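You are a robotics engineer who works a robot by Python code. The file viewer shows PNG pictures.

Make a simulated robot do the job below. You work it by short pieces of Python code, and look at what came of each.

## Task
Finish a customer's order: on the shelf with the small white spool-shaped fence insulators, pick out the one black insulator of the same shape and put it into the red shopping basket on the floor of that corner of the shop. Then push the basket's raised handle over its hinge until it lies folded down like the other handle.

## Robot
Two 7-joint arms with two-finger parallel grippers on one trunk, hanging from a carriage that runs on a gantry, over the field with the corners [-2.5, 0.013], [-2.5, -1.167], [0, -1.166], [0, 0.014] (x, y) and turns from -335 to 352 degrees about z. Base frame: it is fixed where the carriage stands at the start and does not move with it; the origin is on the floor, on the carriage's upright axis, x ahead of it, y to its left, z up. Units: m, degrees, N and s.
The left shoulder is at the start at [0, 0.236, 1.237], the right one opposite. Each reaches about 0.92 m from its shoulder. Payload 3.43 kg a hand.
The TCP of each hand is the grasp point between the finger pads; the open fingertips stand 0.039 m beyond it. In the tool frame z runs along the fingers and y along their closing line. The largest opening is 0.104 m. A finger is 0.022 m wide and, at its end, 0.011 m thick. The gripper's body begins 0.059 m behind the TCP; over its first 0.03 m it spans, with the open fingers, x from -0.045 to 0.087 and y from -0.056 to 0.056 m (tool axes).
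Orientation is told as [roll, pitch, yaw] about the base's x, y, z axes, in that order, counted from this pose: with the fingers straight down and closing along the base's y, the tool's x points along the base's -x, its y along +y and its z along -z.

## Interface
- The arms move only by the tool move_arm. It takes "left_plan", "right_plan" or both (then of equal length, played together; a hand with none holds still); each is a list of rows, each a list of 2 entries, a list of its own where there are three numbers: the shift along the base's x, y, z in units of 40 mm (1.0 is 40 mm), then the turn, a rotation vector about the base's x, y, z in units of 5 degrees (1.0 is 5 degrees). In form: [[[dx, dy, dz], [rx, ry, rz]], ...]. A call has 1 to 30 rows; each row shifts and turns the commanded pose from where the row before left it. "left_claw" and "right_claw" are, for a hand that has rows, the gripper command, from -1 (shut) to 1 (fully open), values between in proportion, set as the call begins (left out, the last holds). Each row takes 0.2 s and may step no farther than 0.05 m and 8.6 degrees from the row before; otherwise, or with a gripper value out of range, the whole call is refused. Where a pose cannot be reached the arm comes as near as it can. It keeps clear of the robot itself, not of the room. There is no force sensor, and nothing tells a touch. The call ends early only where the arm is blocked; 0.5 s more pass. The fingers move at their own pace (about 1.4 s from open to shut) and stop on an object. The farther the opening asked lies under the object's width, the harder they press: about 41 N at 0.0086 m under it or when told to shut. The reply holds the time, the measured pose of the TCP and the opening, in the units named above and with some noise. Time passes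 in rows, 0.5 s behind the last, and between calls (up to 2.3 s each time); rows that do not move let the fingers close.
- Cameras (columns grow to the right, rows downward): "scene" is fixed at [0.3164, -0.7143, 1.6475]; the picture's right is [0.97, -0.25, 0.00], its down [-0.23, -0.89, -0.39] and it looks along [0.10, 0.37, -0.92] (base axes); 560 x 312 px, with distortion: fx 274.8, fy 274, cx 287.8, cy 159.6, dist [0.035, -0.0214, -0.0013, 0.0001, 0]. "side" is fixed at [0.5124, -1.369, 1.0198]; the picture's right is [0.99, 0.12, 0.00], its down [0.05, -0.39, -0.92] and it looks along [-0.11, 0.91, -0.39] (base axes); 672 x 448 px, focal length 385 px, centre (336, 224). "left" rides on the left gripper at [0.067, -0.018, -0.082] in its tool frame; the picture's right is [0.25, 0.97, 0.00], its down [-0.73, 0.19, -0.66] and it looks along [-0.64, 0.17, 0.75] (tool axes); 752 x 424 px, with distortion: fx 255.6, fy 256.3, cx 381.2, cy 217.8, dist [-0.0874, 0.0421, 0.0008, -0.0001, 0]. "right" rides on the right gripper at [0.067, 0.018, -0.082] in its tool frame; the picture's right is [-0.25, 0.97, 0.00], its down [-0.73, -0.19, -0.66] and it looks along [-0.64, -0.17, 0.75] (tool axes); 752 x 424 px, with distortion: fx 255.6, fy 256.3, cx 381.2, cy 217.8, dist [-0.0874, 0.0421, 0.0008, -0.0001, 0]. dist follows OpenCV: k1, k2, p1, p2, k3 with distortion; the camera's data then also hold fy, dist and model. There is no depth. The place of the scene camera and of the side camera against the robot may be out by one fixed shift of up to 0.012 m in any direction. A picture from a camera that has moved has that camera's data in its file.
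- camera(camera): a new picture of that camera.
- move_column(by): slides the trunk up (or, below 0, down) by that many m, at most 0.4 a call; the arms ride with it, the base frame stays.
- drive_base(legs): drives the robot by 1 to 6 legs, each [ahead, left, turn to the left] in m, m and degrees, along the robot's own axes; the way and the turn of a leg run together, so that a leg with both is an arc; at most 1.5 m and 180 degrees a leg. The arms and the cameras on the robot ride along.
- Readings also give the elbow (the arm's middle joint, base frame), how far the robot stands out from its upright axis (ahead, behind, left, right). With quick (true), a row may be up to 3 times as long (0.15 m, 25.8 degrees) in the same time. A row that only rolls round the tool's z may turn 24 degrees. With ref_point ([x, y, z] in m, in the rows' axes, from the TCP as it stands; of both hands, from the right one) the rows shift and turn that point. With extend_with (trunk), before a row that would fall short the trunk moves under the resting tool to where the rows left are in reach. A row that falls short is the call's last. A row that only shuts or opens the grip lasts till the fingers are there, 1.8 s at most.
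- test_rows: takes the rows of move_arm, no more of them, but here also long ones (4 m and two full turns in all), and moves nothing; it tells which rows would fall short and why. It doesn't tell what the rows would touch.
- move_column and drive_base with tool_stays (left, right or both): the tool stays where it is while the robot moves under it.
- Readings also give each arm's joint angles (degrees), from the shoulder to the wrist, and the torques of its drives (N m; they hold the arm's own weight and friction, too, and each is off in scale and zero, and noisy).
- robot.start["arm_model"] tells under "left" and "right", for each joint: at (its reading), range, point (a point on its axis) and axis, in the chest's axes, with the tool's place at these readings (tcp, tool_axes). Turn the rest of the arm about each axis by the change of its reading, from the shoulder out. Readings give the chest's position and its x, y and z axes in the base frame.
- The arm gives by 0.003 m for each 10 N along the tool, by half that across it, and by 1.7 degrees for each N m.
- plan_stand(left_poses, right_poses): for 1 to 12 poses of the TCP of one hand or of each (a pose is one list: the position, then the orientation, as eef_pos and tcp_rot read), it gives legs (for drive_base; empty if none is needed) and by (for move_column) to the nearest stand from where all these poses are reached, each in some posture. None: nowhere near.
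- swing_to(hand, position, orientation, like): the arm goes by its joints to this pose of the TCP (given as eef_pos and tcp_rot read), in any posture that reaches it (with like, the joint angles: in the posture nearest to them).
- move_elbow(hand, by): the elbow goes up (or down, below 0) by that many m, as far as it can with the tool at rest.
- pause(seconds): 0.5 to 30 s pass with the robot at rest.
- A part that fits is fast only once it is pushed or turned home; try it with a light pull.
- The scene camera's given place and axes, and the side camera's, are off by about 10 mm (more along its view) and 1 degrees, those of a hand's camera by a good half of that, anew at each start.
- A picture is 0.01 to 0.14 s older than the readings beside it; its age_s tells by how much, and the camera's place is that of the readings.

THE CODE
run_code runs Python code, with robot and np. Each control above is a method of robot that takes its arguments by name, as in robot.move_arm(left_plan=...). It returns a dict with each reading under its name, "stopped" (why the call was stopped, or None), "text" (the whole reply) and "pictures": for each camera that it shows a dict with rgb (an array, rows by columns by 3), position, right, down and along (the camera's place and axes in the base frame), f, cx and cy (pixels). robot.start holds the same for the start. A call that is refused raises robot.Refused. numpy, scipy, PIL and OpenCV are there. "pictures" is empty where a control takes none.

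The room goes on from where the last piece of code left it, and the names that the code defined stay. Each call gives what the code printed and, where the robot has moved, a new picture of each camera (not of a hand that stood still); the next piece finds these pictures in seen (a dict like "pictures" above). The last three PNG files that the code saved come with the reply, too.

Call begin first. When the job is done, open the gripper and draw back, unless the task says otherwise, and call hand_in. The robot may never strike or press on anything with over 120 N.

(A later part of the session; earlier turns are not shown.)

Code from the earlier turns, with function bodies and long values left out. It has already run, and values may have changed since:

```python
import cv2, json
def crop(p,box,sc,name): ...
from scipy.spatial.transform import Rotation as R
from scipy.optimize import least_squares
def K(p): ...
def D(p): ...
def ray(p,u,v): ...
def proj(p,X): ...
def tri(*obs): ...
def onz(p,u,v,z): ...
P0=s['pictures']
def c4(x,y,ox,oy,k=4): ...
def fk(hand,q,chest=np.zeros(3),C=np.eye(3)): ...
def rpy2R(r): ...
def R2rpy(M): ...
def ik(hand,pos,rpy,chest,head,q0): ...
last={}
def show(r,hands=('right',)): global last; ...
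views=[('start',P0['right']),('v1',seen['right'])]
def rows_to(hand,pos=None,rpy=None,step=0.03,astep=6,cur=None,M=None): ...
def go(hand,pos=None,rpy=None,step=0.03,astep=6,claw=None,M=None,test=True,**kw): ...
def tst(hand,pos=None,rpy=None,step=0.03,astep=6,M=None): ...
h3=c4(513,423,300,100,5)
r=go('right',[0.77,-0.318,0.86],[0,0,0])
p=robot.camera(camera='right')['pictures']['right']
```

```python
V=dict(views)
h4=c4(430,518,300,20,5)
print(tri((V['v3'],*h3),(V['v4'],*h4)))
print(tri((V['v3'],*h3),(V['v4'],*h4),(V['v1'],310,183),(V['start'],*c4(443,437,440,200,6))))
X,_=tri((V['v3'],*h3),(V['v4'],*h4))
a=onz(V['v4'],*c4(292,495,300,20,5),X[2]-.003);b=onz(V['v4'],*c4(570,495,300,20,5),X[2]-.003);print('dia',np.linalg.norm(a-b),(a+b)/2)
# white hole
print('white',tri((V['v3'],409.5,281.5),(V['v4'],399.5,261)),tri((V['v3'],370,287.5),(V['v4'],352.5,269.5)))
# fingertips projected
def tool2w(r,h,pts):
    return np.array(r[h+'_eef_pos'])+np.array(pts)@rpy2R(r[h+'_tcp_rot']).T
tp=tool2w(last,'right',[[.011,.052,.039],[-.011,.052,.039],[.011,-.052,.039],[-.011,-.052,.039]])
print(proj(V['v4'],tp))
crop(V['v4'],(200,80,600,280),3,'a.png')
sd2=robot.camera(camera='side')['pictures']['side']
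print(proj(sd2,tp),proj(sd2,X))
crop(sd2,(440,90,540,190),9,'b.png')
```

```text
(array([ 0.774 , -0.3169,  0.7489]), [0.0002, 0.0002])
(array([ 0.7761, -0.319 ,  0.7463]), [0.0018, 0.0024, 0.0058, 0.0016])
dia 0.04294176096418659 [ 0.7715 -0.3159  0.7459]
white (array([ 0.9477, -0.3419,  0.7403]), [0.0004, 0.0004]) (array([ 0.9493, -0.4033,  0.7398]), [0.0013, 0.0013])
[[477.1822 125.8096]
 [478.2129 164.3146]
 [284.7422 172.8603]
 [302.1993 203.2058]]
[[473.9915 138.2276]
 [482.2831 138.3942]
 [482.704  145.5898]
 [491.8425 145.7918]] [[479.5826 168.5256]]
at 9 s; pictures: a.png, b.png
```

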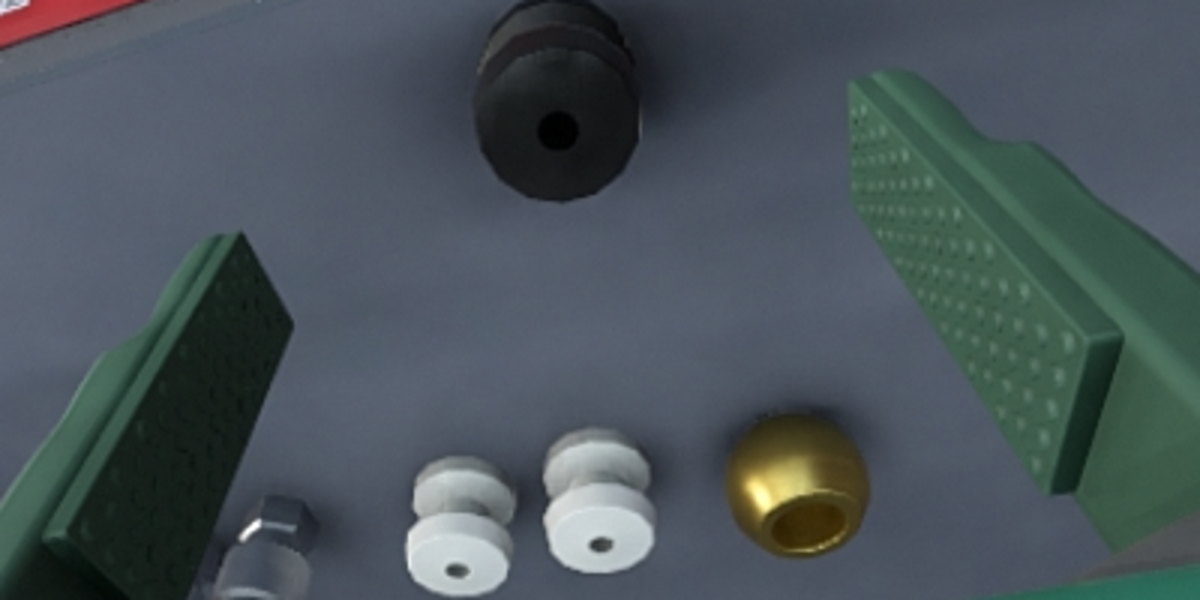

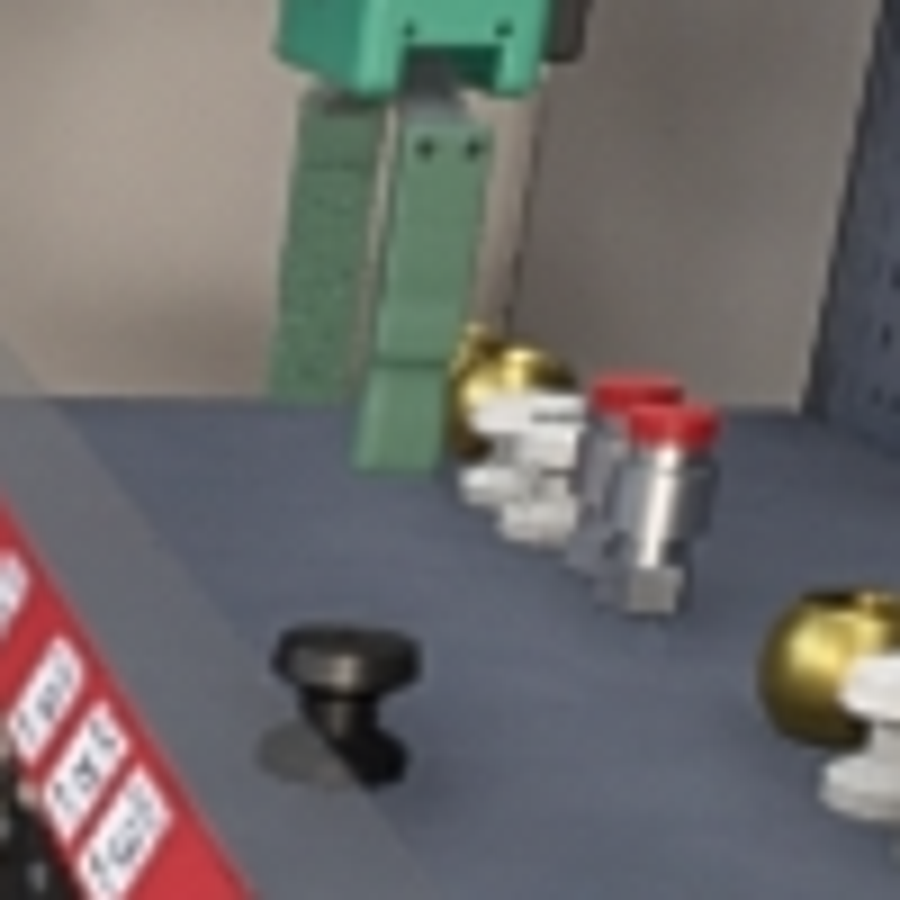

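```python
def CM(p): return np.c_[p['right'],p['down'],p['along']]
def corr(p,x):
    q=dict(p);M=CM(p);M2=M@R.from_rotvec(x[:3]).as_matrix()
    q['position']=np.array(p['position'])+M@x[3:6];q['right'],q['down'],q['along']=M2.T
    return q
sift=cv2.SIFT_create(contrastThreshold=0.02)
mask=np.full((424,752),255,np.uint8)
cv2.fillPoly(mask,[np.array([[0,424],[0,400],[100,335],[140,315],[225,190],[275,145],[310,185],[255,305],[540,262],[475,150],[475,92],[560,115],[710,245],[752,255],[752,424]])],0)
def feats(p):
    g=cv2.cvtColor(p['rgb'],cv2.COLOR_RGB2GRAY);g=cv2.resize(g,None,fx=2,fy=2,interpolation=cv2.INTER_CUBIC)
    k,d=sift.detectAndCompute(g,cv2.resize(mask,None,fx=2,fy=2))
    return np.array([(np.array(a.pt)+.5)/2-.5 for a in k]),d
F={k:feats(v) for k,v in V.items()}
def rays(p,uv):
    xy=cv2.undistortPointsIter(np.array(uv,float).reshape(-1,1,2),K(p),D(p),None,None,(3,50,1e-9))[:,0]
    d=np.c_[xy,np.ones(len(xy))];return d/np.linalg.norm(d,axis=1)[:,None]
def epi(pa,pb,da,db):
    A=da@CM(pa).T;B=db@CM(pb).T;t=np.array(pb['position'])-pa['position'];t=t/np.linalg.norm(t)
    n=np.cross(t,A);m=np.cross(t,B)
    return np.sum(n*B,1)/np.sqrt(np.sum(n*n,1)+np.sum(m*m,1))*255
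import itertools
def pairs(V,F):
    out=[]
    for a,b in itertools.combinations(V,2):
        m=cv2.BFMatcher().knnMatch(F[a][1],F[b][1],k=2)
        g=[x for x,y in m if x.distance<0.7*y.distance]
        if not g: continue
        da=rays(V[a],[F[a][0][x.queryIdx] for x in g]);db=rays(V[b],[F[b][0][x.trainIdx] for x in g])
        e=epi(V[a],V[b],da,db);ok=abs(e)<6
        print(a,b,len(g),ok.sum(),np.median(abs(e)).round(2))
        if ok.sum()>3: out.append((a,b,da[ok],db[ok]))
    return out
PR=pairs(V,F)
obsf=np.array([c4(*a,200,80,3) for a in [(849,82),(853,203),(241,232),(294,324),(1090,337),(1050,494),(66,541)]])
r4=last
def res(x):
    out=[]
    for a,b,da,db in PR: out.append(epi(corr(V[a],x),corr(V[b],x),da,db))
    w,zb=x[6],x[7]
    tp=tool2w(r4,'right',[[w,.052,.039],[-w,.052,.039],[w,-.052,.039],[-w,-.052,.039],[w,.052,zb],[-w,.052,zb],[w,-.052,zb]])
    out.append((proj(corr(V['v4'],x),tp)-obsf).ravel())
    out.append(np.r_[x[:3]/0.01,x[3:6]/0.005,(w-.011)/.001])
    return np.concatenate(out)
sol=least_squares(res,np.r_[np.zeros(6),.011,-.02],loss='soft_l1');xc=sol.x
print(np.degrees(xc[:3]),xc[3:]);print(res(xc)[-21:])
print(tri(*[(corr(V[k],xc),*u) for k,u in[('v3',h3),('v4',h4)]]))
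print(tri(*[(corr(V[k],xc),*u) for k,u in[('v3',h3),('v4',h4),('v1',(310,183)),('start',c4(443,437,440,200,6))]]))
print('white',tri((corr(V['v3'],xc),409.5,281.5),(corr(V['v4'],xc),400,261)))
```

```text
start v1 53 10 54.04
start v2 58 13 37.11
start v3 35 2 51.63
start v4 35 5 99.05
v1 v2 189 155 0.54
v1 v3 69 39 4.57
v1 v4 59 22 56.25
v2 v3 86 38 9.36
v2 v4 79 14 77.68
v3 v4 177 109 0.71
[-0.3258  0.5191  0.2458] [-0.0015  0.0064  0.0062  0.0106 -0.0295]
[-0.4875 -0.1956 -1.3817 -0.1265  0.7744  1.168   0.9529  2.1903  0.2016
  0.3218 -0.4819  0.5736  0.6064 -0.3962 -0.5687  0.906   0.4289 -0.3055
  1.2829  1.2401 -0.3933]
(array([ 0.7831, -0.3186,  0.7505]), [0.0001, 0.0001])
(array([ 0.7821, -0.3182,  0.753 ]), [0.0006, 0.0002, 0.0011, 0.0005])
white (array([ 0.9558, -0.3426,  0.7433]), [0.0001, 0.0001])
at 9 s; pictures: none, as the robot has not moved
```

```python
r=go('right',[0.782,-0.318,0.80],[0,0,0],step=0.015)
p=robot.camera(camera='right')['pictures']['right'];V['v5']=p
crop(p,(280,40,520,240),4,'a.png')
sd2=robot.camera(camera='side')['pictures']['side']
crop(sd2,(440,100,540,200),9,'b.png')
print(proj(corr(p,xc),[0.782,-0.318,0.753]))
```

```text
t 11.4 stopped None base [0.0015, -0.1999, 45.3] chest [-0.0003, -0.1977, 1.1397]
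right [0.7788, -0.3161, 0.7999] [0.1, -0.1, 0.0] 0.1039 [40.7, 28.3, 36.2, 39.1, 132.8, 130.3, 137.3] [-2.07, 28.62, 18.43, 12.28, 0.09, -0.15, -0.01] elbow [0.4072, -0.3472, 0.9597]
[[378.3889 151.9387]]
at 11 s; pictures: scene, right, side, a.png, b.png
```

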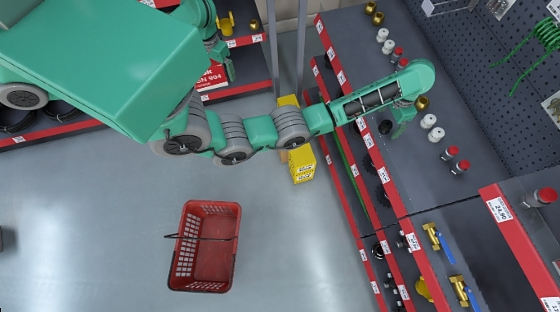

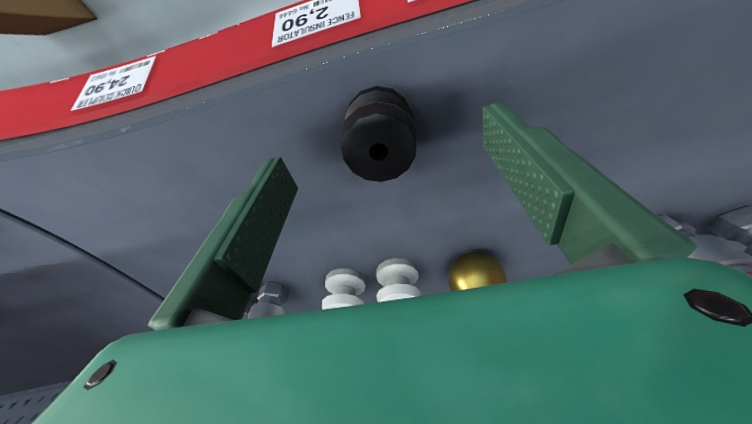

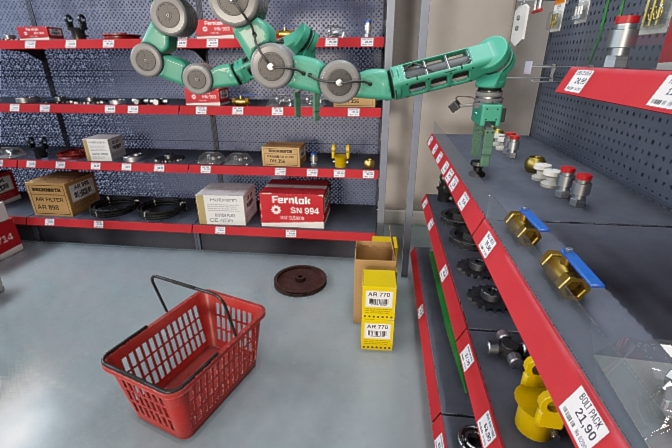

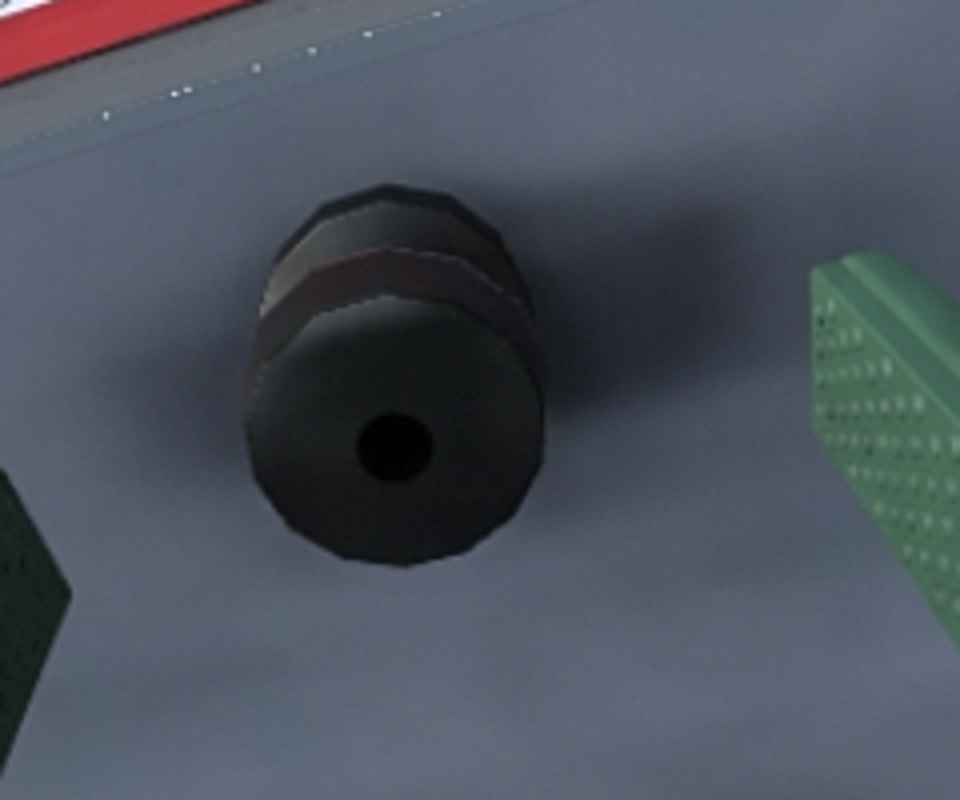

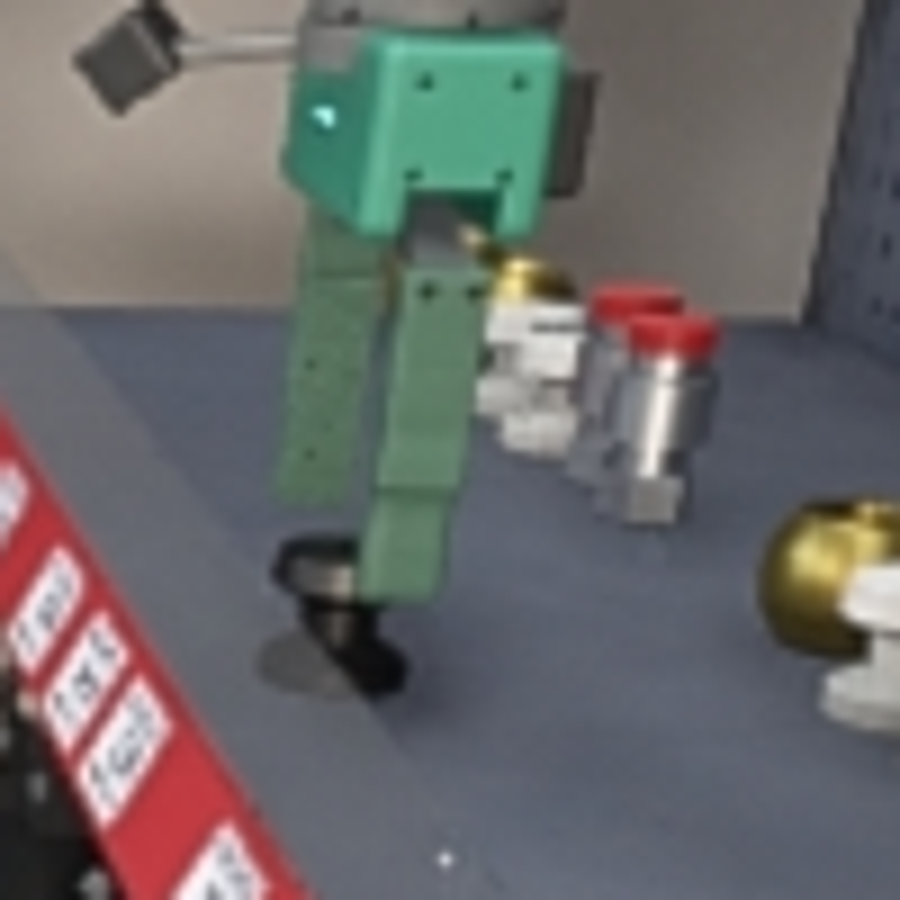

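```python
h5=c4(395,448,280,40,4)
print(tri(*[(corr(V[k],xc),*u) for k,u in[('v3',h3),('v4',h4),('v5',h5),('v1',(310,183))]]))
r=go('right',[0.7805,-0.3175,0.765],[0,0,0],step=0.008)
p=robot.camera(camera='right')['pictures']['right'];V['v6']=p
crop(p,(260,70,540,270),4,'a.png')
sd2=robot.camera(camera='side')['pictures']['side']
crop(sd2,(440,100,540,200),9,'b.png')
print(proj(corr(p,xc),[0.782,-0.318,0.753]))
```

```text
(array([ 0.7814, -0.3179,  0.754 ]), [0.0007, 0.0005, 0.0001, 0.0008])
t 12.8 stopped None base [0.0015, -0.1999, 45.3] chest [-0.0002, -0.1977, 1.1398]
right [0.7799, -0.3172, 0.764] [0.1, 0.0, 0.0] 0.1039 [40.9, 28.7, 31.7, 39.6, 136.6, 124.3, 140.9] [-1.47, 27.53, 19.03, 13.22, 0.28, -0.14, 0.06] elbow [0.4084, -0.3451, 0.9504]
[[380.3845 186.7568]]
at 13 s; pictures: scene, right, side, a.png, b.png
```

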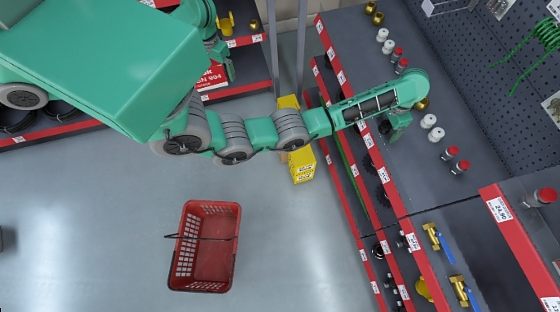

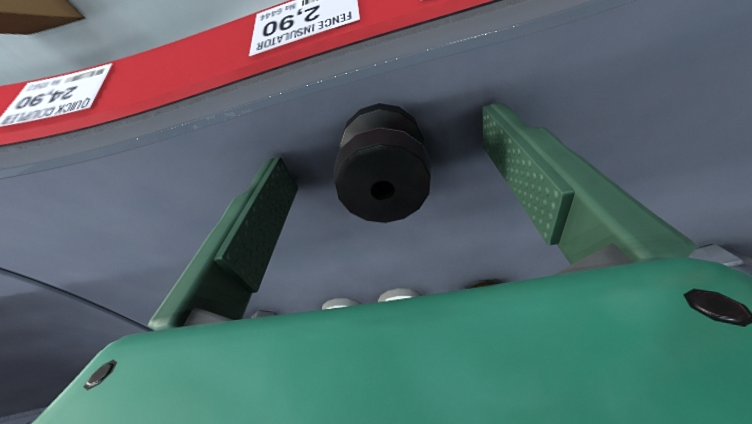

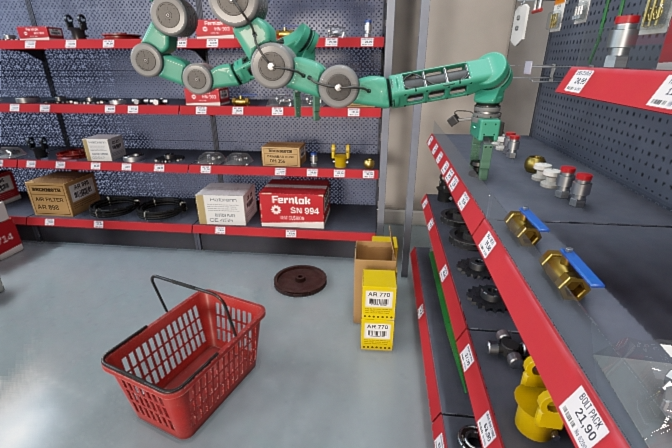

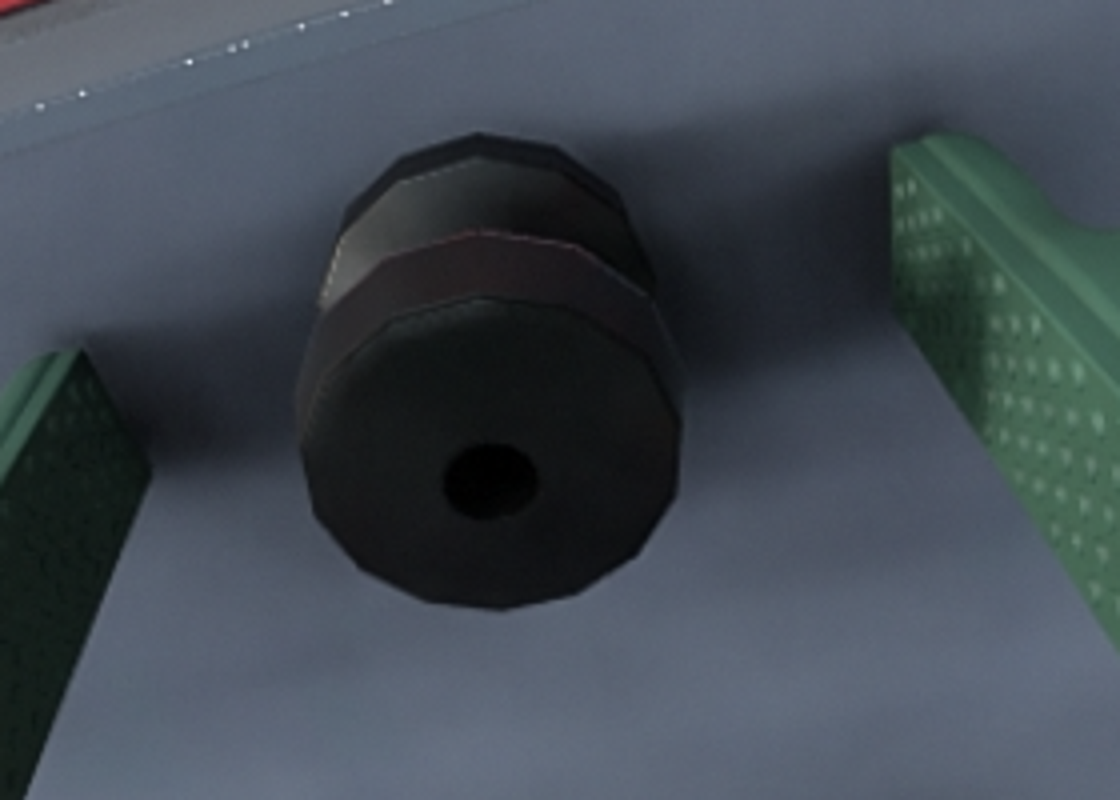

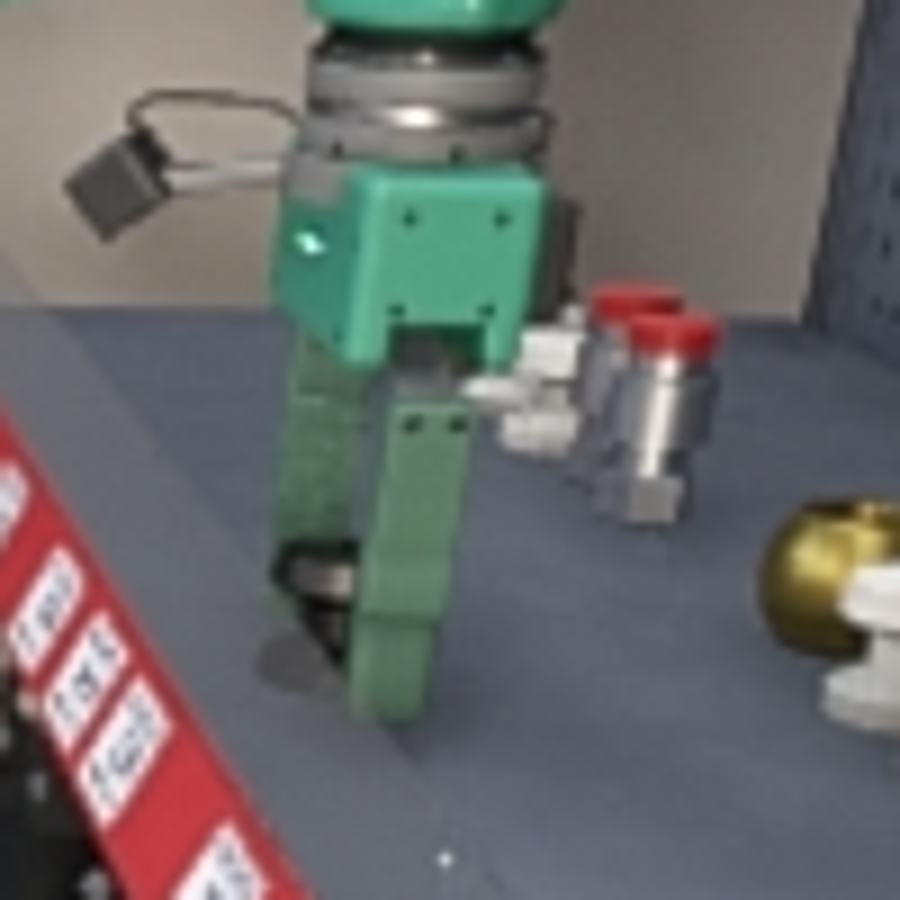

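```python
Z=[[0,0,0],[0,0,0]]
def claw(hand,w,n=1):
    r=robot.move_arm(**{hand+'_plan':[Z]*n,hand+'_claw':float(np.clip(2*w/0.104-1,-1,1))});show(r,(hand,));return r
claw('right',0.052)
r=claw('right',0.028,3)
crop(robot.camera(camera='right')['pictures']['right'],(260,70,540,270),3,'a.png')
if 0.033<r['right_gripper_width']<0.047:
    r=robot.move_arm(right_plan=[[[0,0,0.15],[0,0,0]]]*3+[[[0,0,0.4],[0,0,0]]]*6);show(r)
```

```text
t 14.2 stopped None base [0.0015, -0.1999, 45.3] chest [-0.0002, -0.1977, 1.1398]
right [0.7804, -0.318, 0.7648] [0.1, -0.1, 0.0] 0.0517 [40.9, 28.6, 31.8, 39.7, 136.5, 124.4, 140.9] [-1.79, 28.55, 18.89, 12.13, 0.08, -0.09, -0.09] elbow [0.4084, -0.3451, 0.9504]
t 15.8 stopped None base [0.0015, -0.1999, 45.3] chest [-0.0002, -0.1977, 1.1398]
right [0.7804, -0.318, 0.7646] [0.1, -0.1, 0.0] 0.0441 [40.9, 28.6, 31.7, 39.7, 136.5, 124.4, 140.9] [-1.64, 28.39, 18.71, 12.43, 0.09, 0.03, -0.09] elbow [0.4084, -0.3451, 0.9504]
t 18.1 stopped None base [0.0016, -0.1999, 45.3] chest [-0.0002, -0.1982, 1.1439]
right [0.7808, -0.3167, 0.8783] [0.1, 0.0, 0.0] 0.0441 [40.9, 30.6, 44.0, 35.6, 124.2, 142.4, 128.6] [-1.52, 30.66, 18.95, 12.64, -0.06, 0.02, -0.06] elbow [0.4122, -0.3444, 0.9985]
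at 18 s; pictures: scene, right, side, a.png
```

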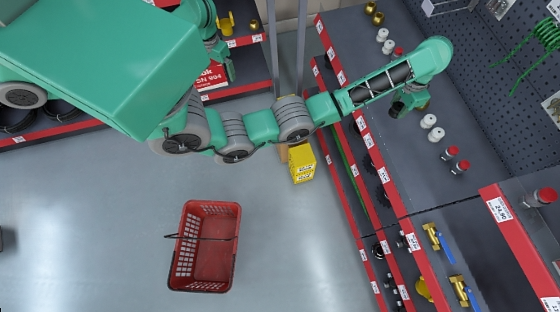

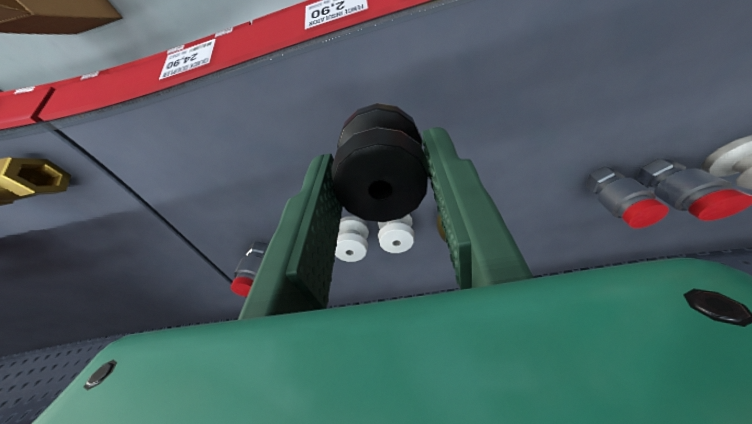

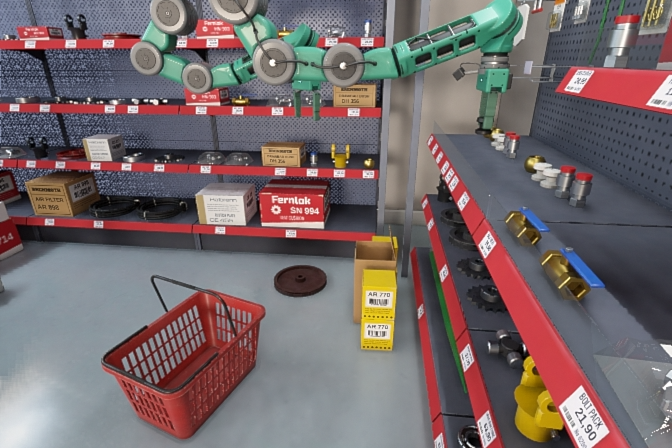

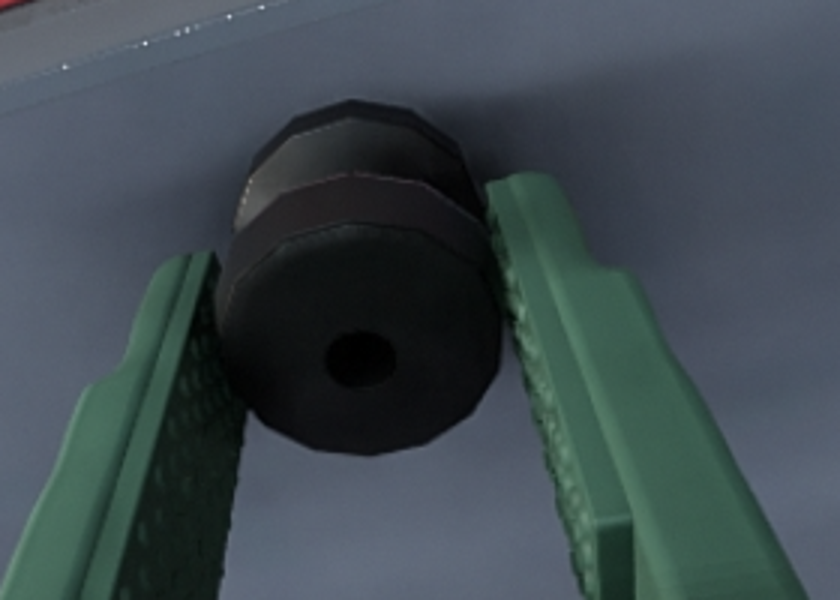

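```python
r=go('right',[0.55,-0.33,0.87],[0,0,25],step=0.025)
for z in (0.06,0.07,0.08,0.1):
    print(z,robot.plan_stand(right_poses=[[-0.06,-0.59,z,0,0,-17.5],[-0.06,-0.59,0.5,0,0,-17.5]])['text'])
print(last['trunk travel left (down, up)'],last['chest position'])
qR=np.array(last['right_joint angles'])
for z in (0.5,0.4,0.3,0.2,0.1,0.08,0.07,0.06):
    q,e,ea=ik('right',np.array([-0.06,-0.59,z]),[0,0,-17.5],[-0.1,-0.354,0.986],0,qR);qR=q
    print(z,q.round(0),round(e,4),round(ea,2),fk('right',q,np.array([-0.1,-0.354,0.986]))[2][2:4].ravel())
```

```text
t 20.6 stopped None base [0.0016, -0.1999, 45.3] chest [0.0006, -0.1982, 1.1445]
right [0.5509, -0.3316, 0.8722] [0.1, -0.2, 25.2] 0.0441 [40.5, -42.5, 89.1, 71.6, 105.9, 163.9, 85.3] [-0.72, 9.52, 17.27, 11.69, 0.16, 0.0, -0.12] elbow [0.1997, -0.3606, 0.9426]
0.06 legs: None
by: None
0.07 legs: None
by: None
0.08 legs: None
by: None
0.1 legs: None
by: None
[-0.151, 0.489] [0.0006, -0.1982, 1.1445]
0.5 [  0. -66.  -7. 147. 153.  91. 170.] 0.0211 2.06 [-0.2477 -0.5896  0.9203 -0.3907 -0.5893  0.8358]
0.4 [  4. -59. -13. 135. 159.  75. 172.] 0.0019 0.29 [-0.2379 -0.5794  0.9023 -0.3795 -0.5686  0.8161]
0.3 [  8. -48. -13. 115. 164.  63. 172.] 0.0034 0.54 [-0.2187 -0.5734  0.8775 -0.3407 -0.5566  0.7661]
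0.2 [ 13. -35. -13.  91. 164.  52. 172.] 0.0152 2.06 [-0.1896 -0.5694  0.853  -0.2817 -0.5485  0.7164]
0.1 [ 24. -17. -13.  56. 164.  32. 172.] 0.0299 3.76 [-0.1422 -0.5713  0.831  -0.1856 -0.5522  0.6719]
0.08 [ 43.  21. -26.   2. 164.  -4. 172.] 0.0235 1.28 [-0.0574 -0.6297  0.8352 -0.0401 -0.646   0.6709]
0.07 [ 42.  15. -18.   2. 164.  -2. 172.] 0.0254 1.08 [-0.0693 -0.6177  0.8297 -0.0481 -0.6369  0.6662]
0.06 [ 41.  10. -13.   4. 164.  -0. 172.] 0.0286 1.09 [-0.0789 -0.6083  0.8268 -0.0573 -0.6272  0.6632]
at 21 s; pictures: scene, right, side
```

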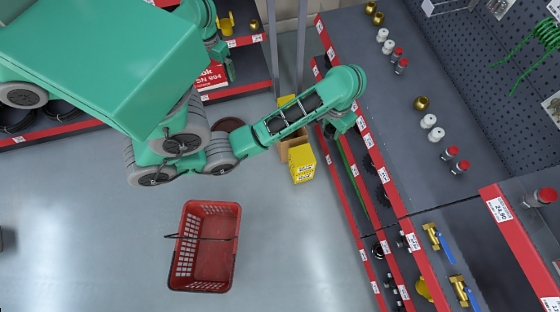

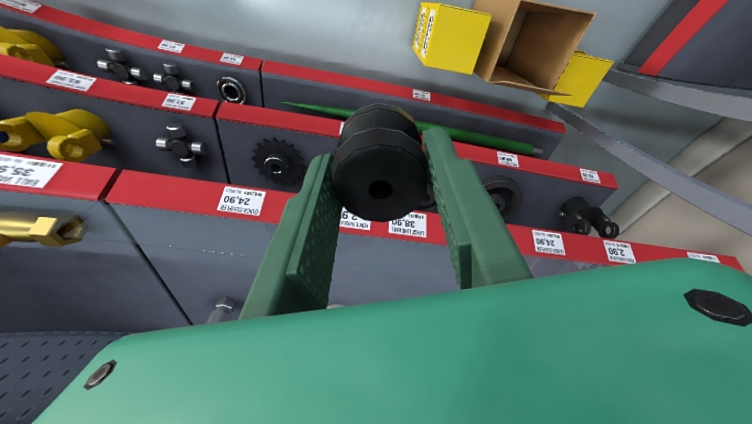

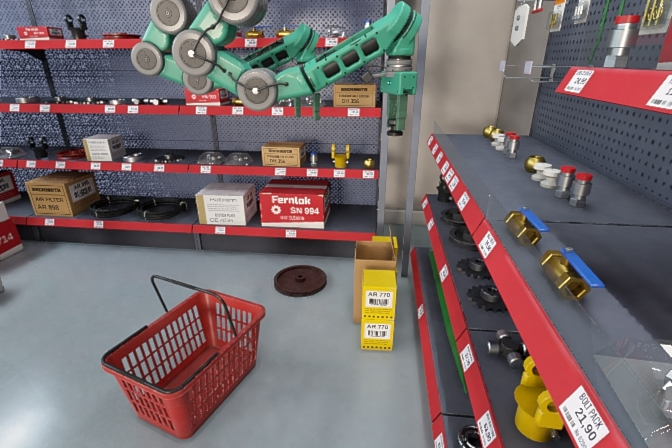

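```python
for z in (0.04,0.05,0.06,0.065,0.07,0.08,0.1,0.12):
    for yaw in (-17.5,72.5):
        print(z,yaw,robot.plan_stand(right_poses=[[-0.06,-0.59,z,0,0,yaw]])['text'].replace('\n',' '))
for q in ([0,0,-13,18.7,0,0,0],[0,0,-13,18.7,160,0,160],[0,-5,-8,25,0,-12,0]):
    p,M,pts=fk('right',q);print(p,R2rpy(M));print(pts)
```

```text
0.04 -17.5 legs: None by: None
0.04 72.5 legs: None by: None
0.05 -17.5 legs: None by: None
0.05 72.5 legs: None by: None
0.06 -17.5 legs: None by: None
0.06 72.5 legs: None by: None
0.065 -17.5 legs: None by: None
0.065 72.5 legs: None by: None
0.07 -17.5 legs: None by: None
0.07 72.5 legs: None by: None
0.08 -17.5 legs: None by: None
0.08 72.5 legs: None by: None
0.1 -17.5 legs: None by: None
0.1 72.5 legs: None by: None
0.12 -17.5 legs: None by: None
0.12 72.5 legs: None by: None
[ 0.0216 -0.2359 -0.9196] [-0.0009 -5.7141  0.0015]
[[ 0.     -0.2359  0.1028]
 [ 0.     -0.2359  0.    ]
 [-0.     -0.2359 -0.1617]
 [ 0.0002 -0.2359 -0.3277]
 [-0.0252 -0.2359 -0.4514]
 [ 0.0003 -0.2359 -0.7062]
 [ 0.0072 -0.2359 -0.7759]]
[ 0.0216 -0.2359 -0.9196] [-3.6707 -4.3636 40.1414]
[[ 0.     -0.2359  0.1028]
 [ 0.     -0.2359  0.    ]
 [-0.     -0.2359 -0.1617]
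 [ 0.0002 -0.2359 -0.3277]
 [-0.0252 -0.2359 -0.4514]
 [ 0.0003 -0.2359 -0.7062]
 [ 0.0073 -0.2359 -0.7759]]
[ 0.0339 -0.2379 -0.9177] [-0.7107 -1.5764  5.9727]
[[ 0.     -0.2359  0.1028]
 [ 0.     -0.2359  0.    ]
 [-0.0141 -0.2359 -0.1611]
 [-0.0139 -0.2359 -0.3271]
 [-0.0256 -0.2359 -0.4528]
 [ 0.0277 -0.2359 -0.7033]
 [ 0.0297 -0.2365 -0.7733]]
at 21 s; pictures: scene, side
```

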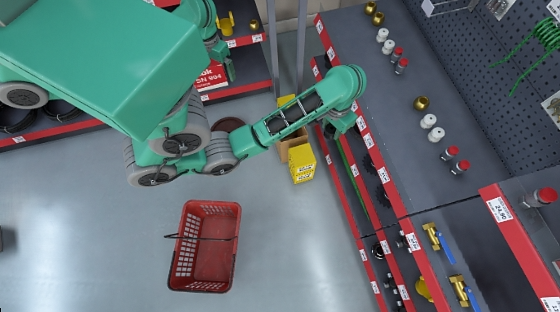

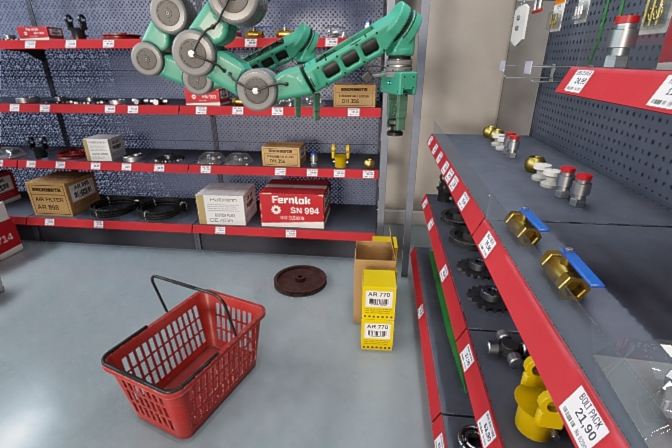

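```python
r=robot.move_column(by=0.30);show(r)
r=robot.drive_base(legs=[[0,0,-45.3],[-0.13,-0.135,0]]);show(r,('left','right'))
```

```text
t 24.9 stopped None base [0.0015, -0.1999, 45.3] chest [0.0004, -0.1988, 1.4404]
right [0.5507, -0.3322, 1.171] [0.1, -0.1, 25.2] 0.0441 [40.5, -43.4, 91.4, 69.9, 106.6, 163.1, 86.1] [-1.55, 10.11, 17.48, 11.66, 0.1, 0.13, -0.03] elbow [0.202, -0.3614, 1.2419]
t 28.7 stopped None base [-0.1295, -0.335, -0.1] chest [-0.1283, -0.3341, 1.4394]
left [0.2011, -0.3555, 1.1555] [0.0, -0.1, 0.3] 0.1039 [-38.0, -36.6, 92.4, 58.3, 62.8, -151.2, 100.8] [-0.92, 10.81, 17.43, 9.38, 0.05, -0.03, 0.1] elbow [-0.0837, -0.1352, 1.2525]
right [0.1674, -0.8191, 1.1717] [0.1, -0.1, -19.5] 0.0441 [40.5, -43.4, 91.6, 69.8, 106.6, 163.2, 86.0] [-0.84, 9.61, 16.97, 11.7, 0.19, 0.07, -0.04] elbow [-0.1017, -0.5911, 1.2407]
at 29 s; pictures: scene, right, left, side
```

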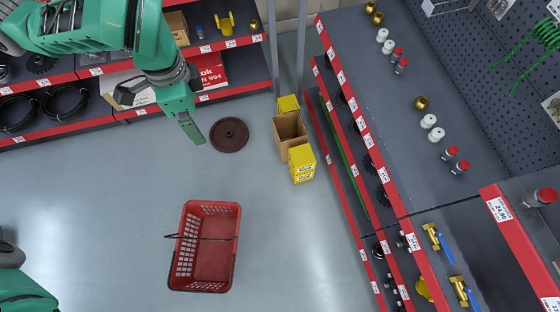

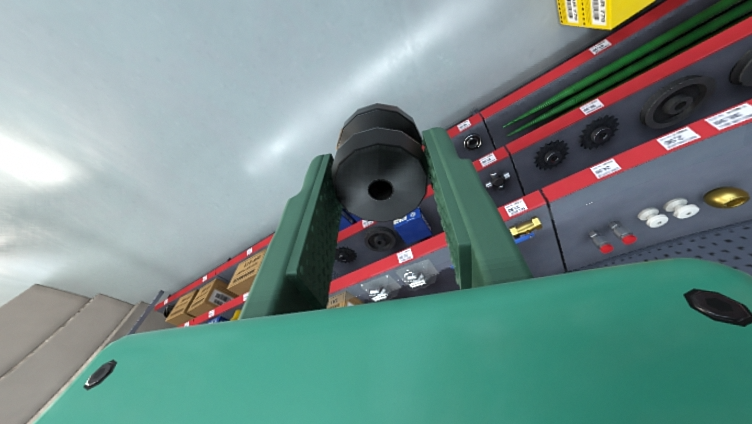

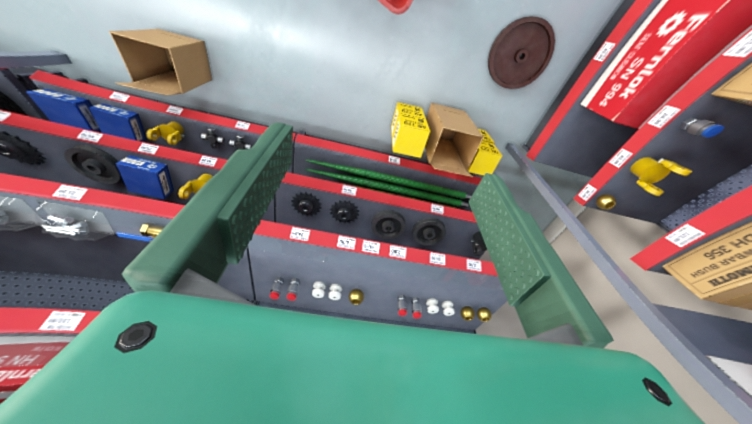

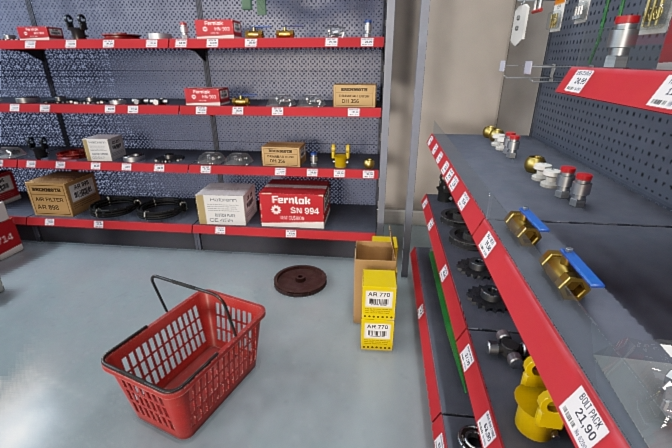

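```python
ch=np.array(last['chest position'])
qR=np.array(last['right_joint angles'])
tgt=np.array([-0.06,-0.59,0.62])
q1,e,ea=ik('right',tgt,[0,0,-17.5],ch,0,np.array([17,-15,-5,50,10,-30,10.]));print(q1,e,ea)
for t in np.linspace(0,1,11):
    p,M,pts=fk('right',qR+(q1-qR)*t,ch);print(round(t,1),p,M[:,2])
tst('right',[0.12,-0.65,0.80],[0,0,-17.5])
tst('right',[0.12,-0.65,0.70],[0,0,-17.5])
tst('right',tgt,[0,0,-17.5])
```

```text
[ 16.3631 -33.0182   0.857   72.2037  12.1549 -46.5952  13.2923] 3.4968146386805557e-07 1.9188373212113855e-05
0.0 [ 0.1649 -0.8196  1.1714] [ 0.0032  0.0005 -1.    ]
0.1 [ 0.1166 -0.879   1.1219] [-0.2908 -0.318  -0.9024]
0.2 [ 0.0901 -0.929   1.1074] [-0.4471 -0.6219 -0.6429]
0.3 [ 0.0998 -0.9601  1.1089] [-0.3953 -0.8625 -0.3159]
0.4 [ 0.1445 -0.9629  1.1016] [-0.1391 -0.9893 -0.043 ]
0.5 [ 0.2061 -0.9312  1.0644] [ 0.2376 -0.9687  0.0722]
0.6 [ 0.2553 -0.8667  0.9886] [ 0.597  -0.8021 -0.0166]
0.7 [ 0.262  -0.7806  0.8818] [ 0.7974 -0.5356 -0.278 ]
0.8 [ 0.2076 -0.6921  0.7663] [ 0.7485 -0.2528 -0.613 ]
0.9 [ 0.093  -0.6229  0.6708] [ 0.4507 -0.0495 -0.8913]
1.0 [-0.06 -0.59  0.62] [ 0.  0. -1.]
every row is in reach
every row is in reach
right hand would fall short: row 20, 22 (row 20: joint 5 at its end (1 is at the shoulder); short by 0.003 m and 0.0 degrees; another posture of the arm reaches the last pose; with extend_with the robot looks for a place from which the rows are in reach)
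at 29 s; pictures: scene, side
```

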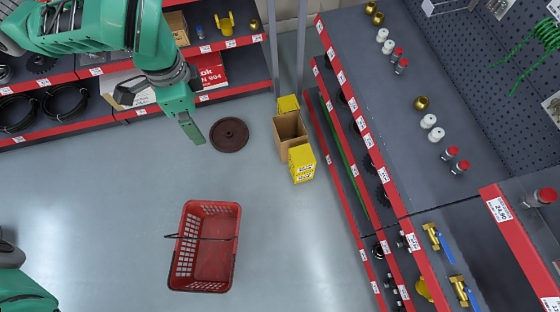

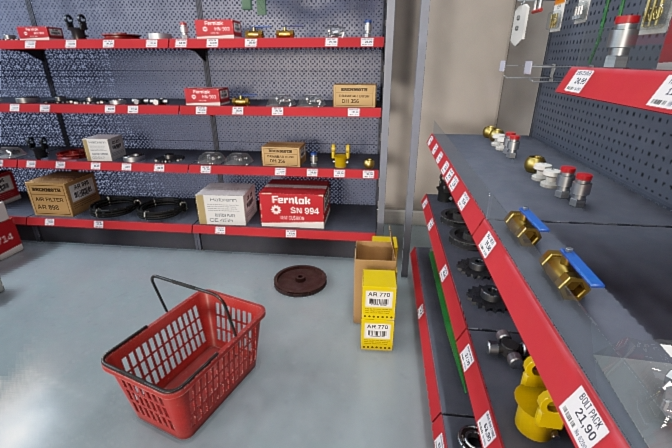

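```python
r=go('right',[0.10,-0.64,0.70],[0,0,-17.5],step=0.025)
try:
    r=robot.swing_to(hand='right',position=[-0.06,-0.59,0.62],orientation=[0,0,-17.5],like=[float(a) for a in q1]);show(r)
except robot.Refused as e: print('refused',e)
```

```text
t 34.1 stopped None base [-0.1299, -0.3354, -0.1] chest [-0.1286, -0.3344, 1.4394]
right [0.0999, -0.6406, 0.6985] [-0.1, -0.2, -17.9] 0.0441 [17.2, -28.4, 16.9, 71.9, 160.3, 70.9, 161.3] [-2.21, 2.86, 8.83, 9.83, 0.08, -0.02, -0.02] elbow [-0.1973, -0.5487, 1.1325]
refused it found no way there; nothing moved
at 34 s; pictures: scene, right, side
```

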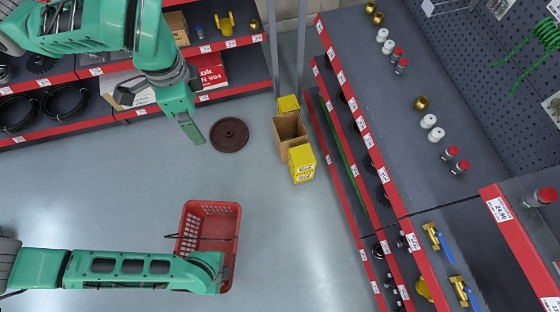

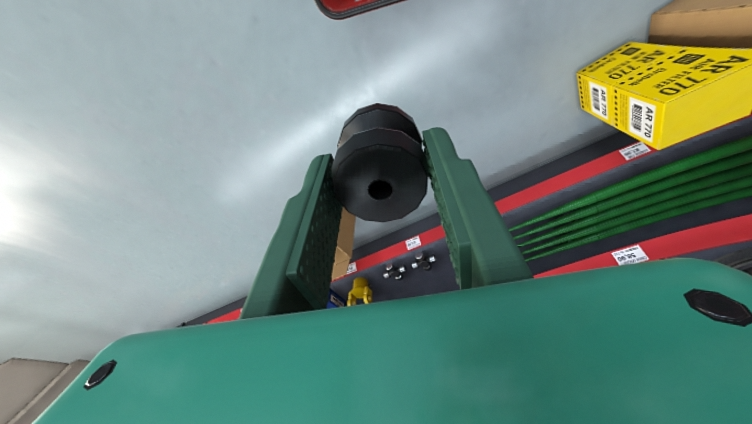

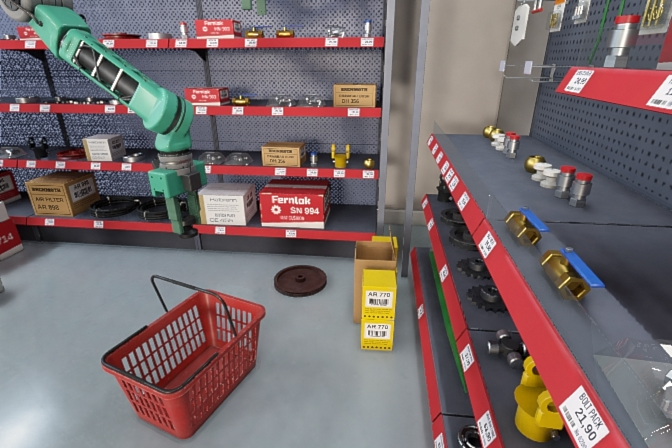

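```python
def swingq(hand,q,dry=False):
    ch=np.array(last['chest position']);C=R.from_euler('z',last['robot x, y, heading'][2],degrees=True).as_matrix()
    q0=np.array(last[hand+'_joint angles']);q=np.array(q,float)
    P=np.array([fk(hand,q0+(q-q0)*t,ch,C)[0] for t in np.linspace(0,1,11)])
    p,M,_=fk(hand,q,ch,C);print('to',p,R2rpy(M),'range',P.min(0),P.max(0))
    if dry: return
    try:
        r=robot.swing_to(hand=hand,position=p.tolist(),orientation=R2rpy(M).tolist(),like=q.tolist());show(r,(hand,));return True
    except robot.Refused as e: print('refused',e);return False
if swingq('right',[17,-30,8,64,150,20,150]):
    swingq('right',[17,-30,8,64,10,-20,10])
```

```text
to [ 0.0654 -0.6582  0.6396] [-24.5852 -11.8688  32.7352] range [ 0.0654 -0.668   0.6396] [ 0.0972 -0.6411  0.6981]
t 35.7 stopped None base [-0.1299, -0.3354, -0.1] chest [-0.1288, -0.3343, 1.4394]
right [0.0665, -0.6578, 0.6397] [-24.3, -12.0, 32.4] 0.0441 [17.3, -29.4, 6.5, 64.9, 150.5, 19.9, 149.8] [-1.59, -1.67, 6.14, 8.54, 0.04, -0.64, -0.02] elbow [-0.2296, -0.5397, 1.1366]
to [ 0.0706 -0.6259  0.6357] [  5.8886 -24.1537 -27.7333] range [ 0.0639 -0.672   0.6357] [ 0.1196 -0.6182  0.6708]
refused it found no way there; nothing moved
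at 36 s; pictures: scene, right, side
```

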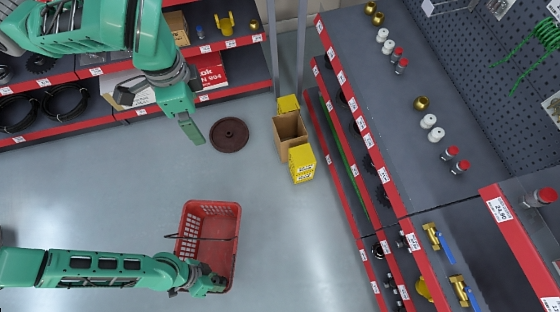

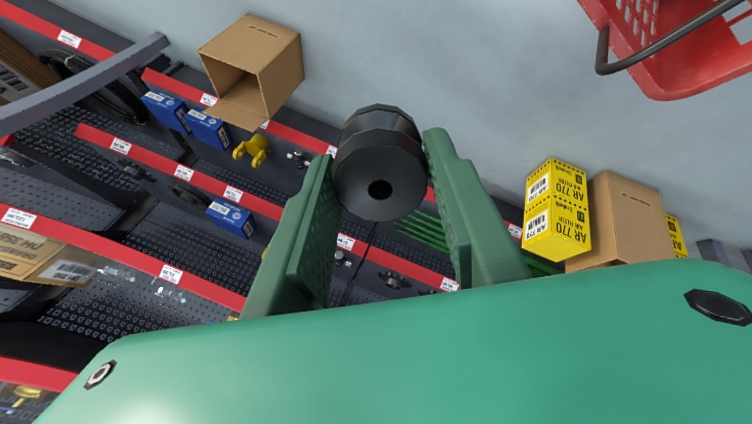

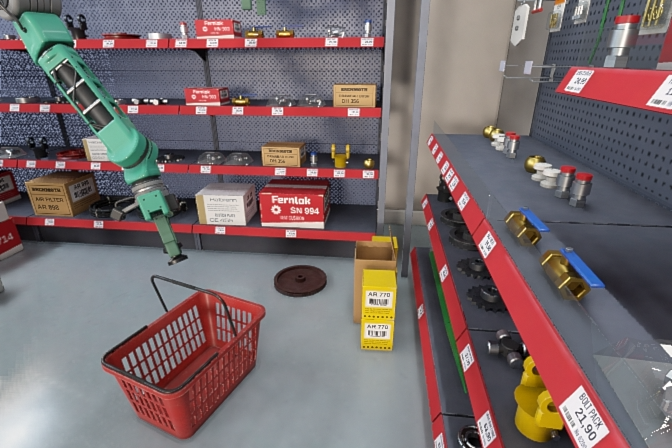

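```python
for q in ([17,-30,8,64,100,20,100],[17,-30,8,64,50,20,50],[17,-30,8,64,10,20,10],[17,-30,8,64,10,-20,10]):
    if not swingq('right',q): break
```

```text
to [ 0.0843 -0.7003  0.6672] [ -8.5508  39.6761 123.3701] range [ 0.0639 -0.7003  0.6391] [ 0.0843 -0.6583  0.6672]
refused it found no way there; nothing moved
at 36 s; pictures: scene, side
```

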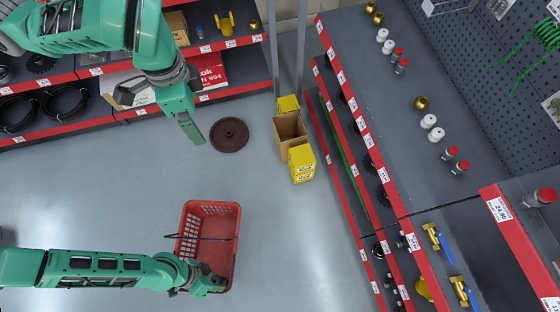

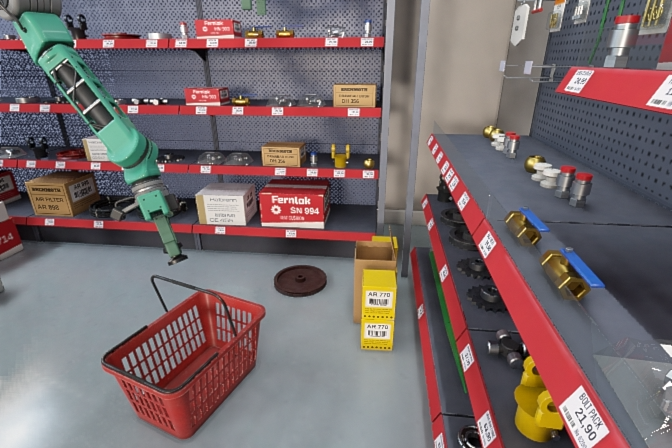

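```python
r=robot.move_column(by=0.08);show(r)
ch=np.array(last['chest position'])
lo=np.array([-107,-66,-24,4,100,8,-170.]);hi=np.array([107,124,95,147,159,164,170.])
def hang(xy,yaw,depth):
    def f(q):
        p,M,_=fk('right',q,ch);e=R.from_matrix(M@rpy2R([0,0,yaw]).T).as_rotvec()
        return np.r_[(p[:2]-xy)*1000,(p[2]-(ch[2]-depth))*1000,np.degrees(e)*np.array([.7,.7,1]),(q[1]+5)*.02]
    return least_squares(f,[17,-3,-8,25,155,15,17],bounds=(lo,hi)).x
for d in (0.88,0.90,0.91,0.915,0.919):
    q=hang(np.array([-0.06,-0.59]),162.5,d);p,M,pts=fk('right',q,ch);print(d,q.round(1),p,R2rpy(M),pts[5])
```

```text
t 37.2 stopped None base [-0.1299, -0.3354, -0.1] chest [-0.1292, -0.3342, 1.5197]
right [0.0651, -0.6578, 0.7181] [-24.4, -12.0, 32.5] 0.0441 [17.4, -29.5, 7.2, 64.2, 150.4, 19.9, 150.0] [-1.8, -1.47, 6.26, 7.62, 0.02, -0.38, -0.15] elbow [-0.2315, -0.5386, 1.2165]
0.88 [  2.8 -27.1  39.3   4.  159.   18.1  25.9] [-0.06   -0.59    0.6396] [  3.9741   2.1589 162.5749] [-0.0633 -0.5734  0.8535]
0.9 [  5.1 -14.8  23.6   4.  159.   14.1  25.9] [-0.06   -0.59    0.6196] [  3.3299   1.8128 162.5527] [-0.0627 -0.5761  0.8336]
0.91 [  7.4  -4.3  10.    4.  159.   10.7  25.5] [-0.06   -0.59    0.6095] [  2.6962   1.3966 162.5329] [-0.062  -0.5788  0.8237]
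0.915 [  9.3  10.2 -12.3   9.2 159.    8.   25. ] [-0.06   -0.59    0.6048] [  2.1486   0.8631 162.5162] [-0.0607 -0.5813  0.8192]
0.919 [  8.    6.3 -13.   16.6 159.    9.7  25.4] [-0.0602 -0.5899  0.6024] [  2.3245   2.3055 162.5467] [-0.0658 -0.579   0.8165]
at 37 s; pictures: scene, right, left, side
```

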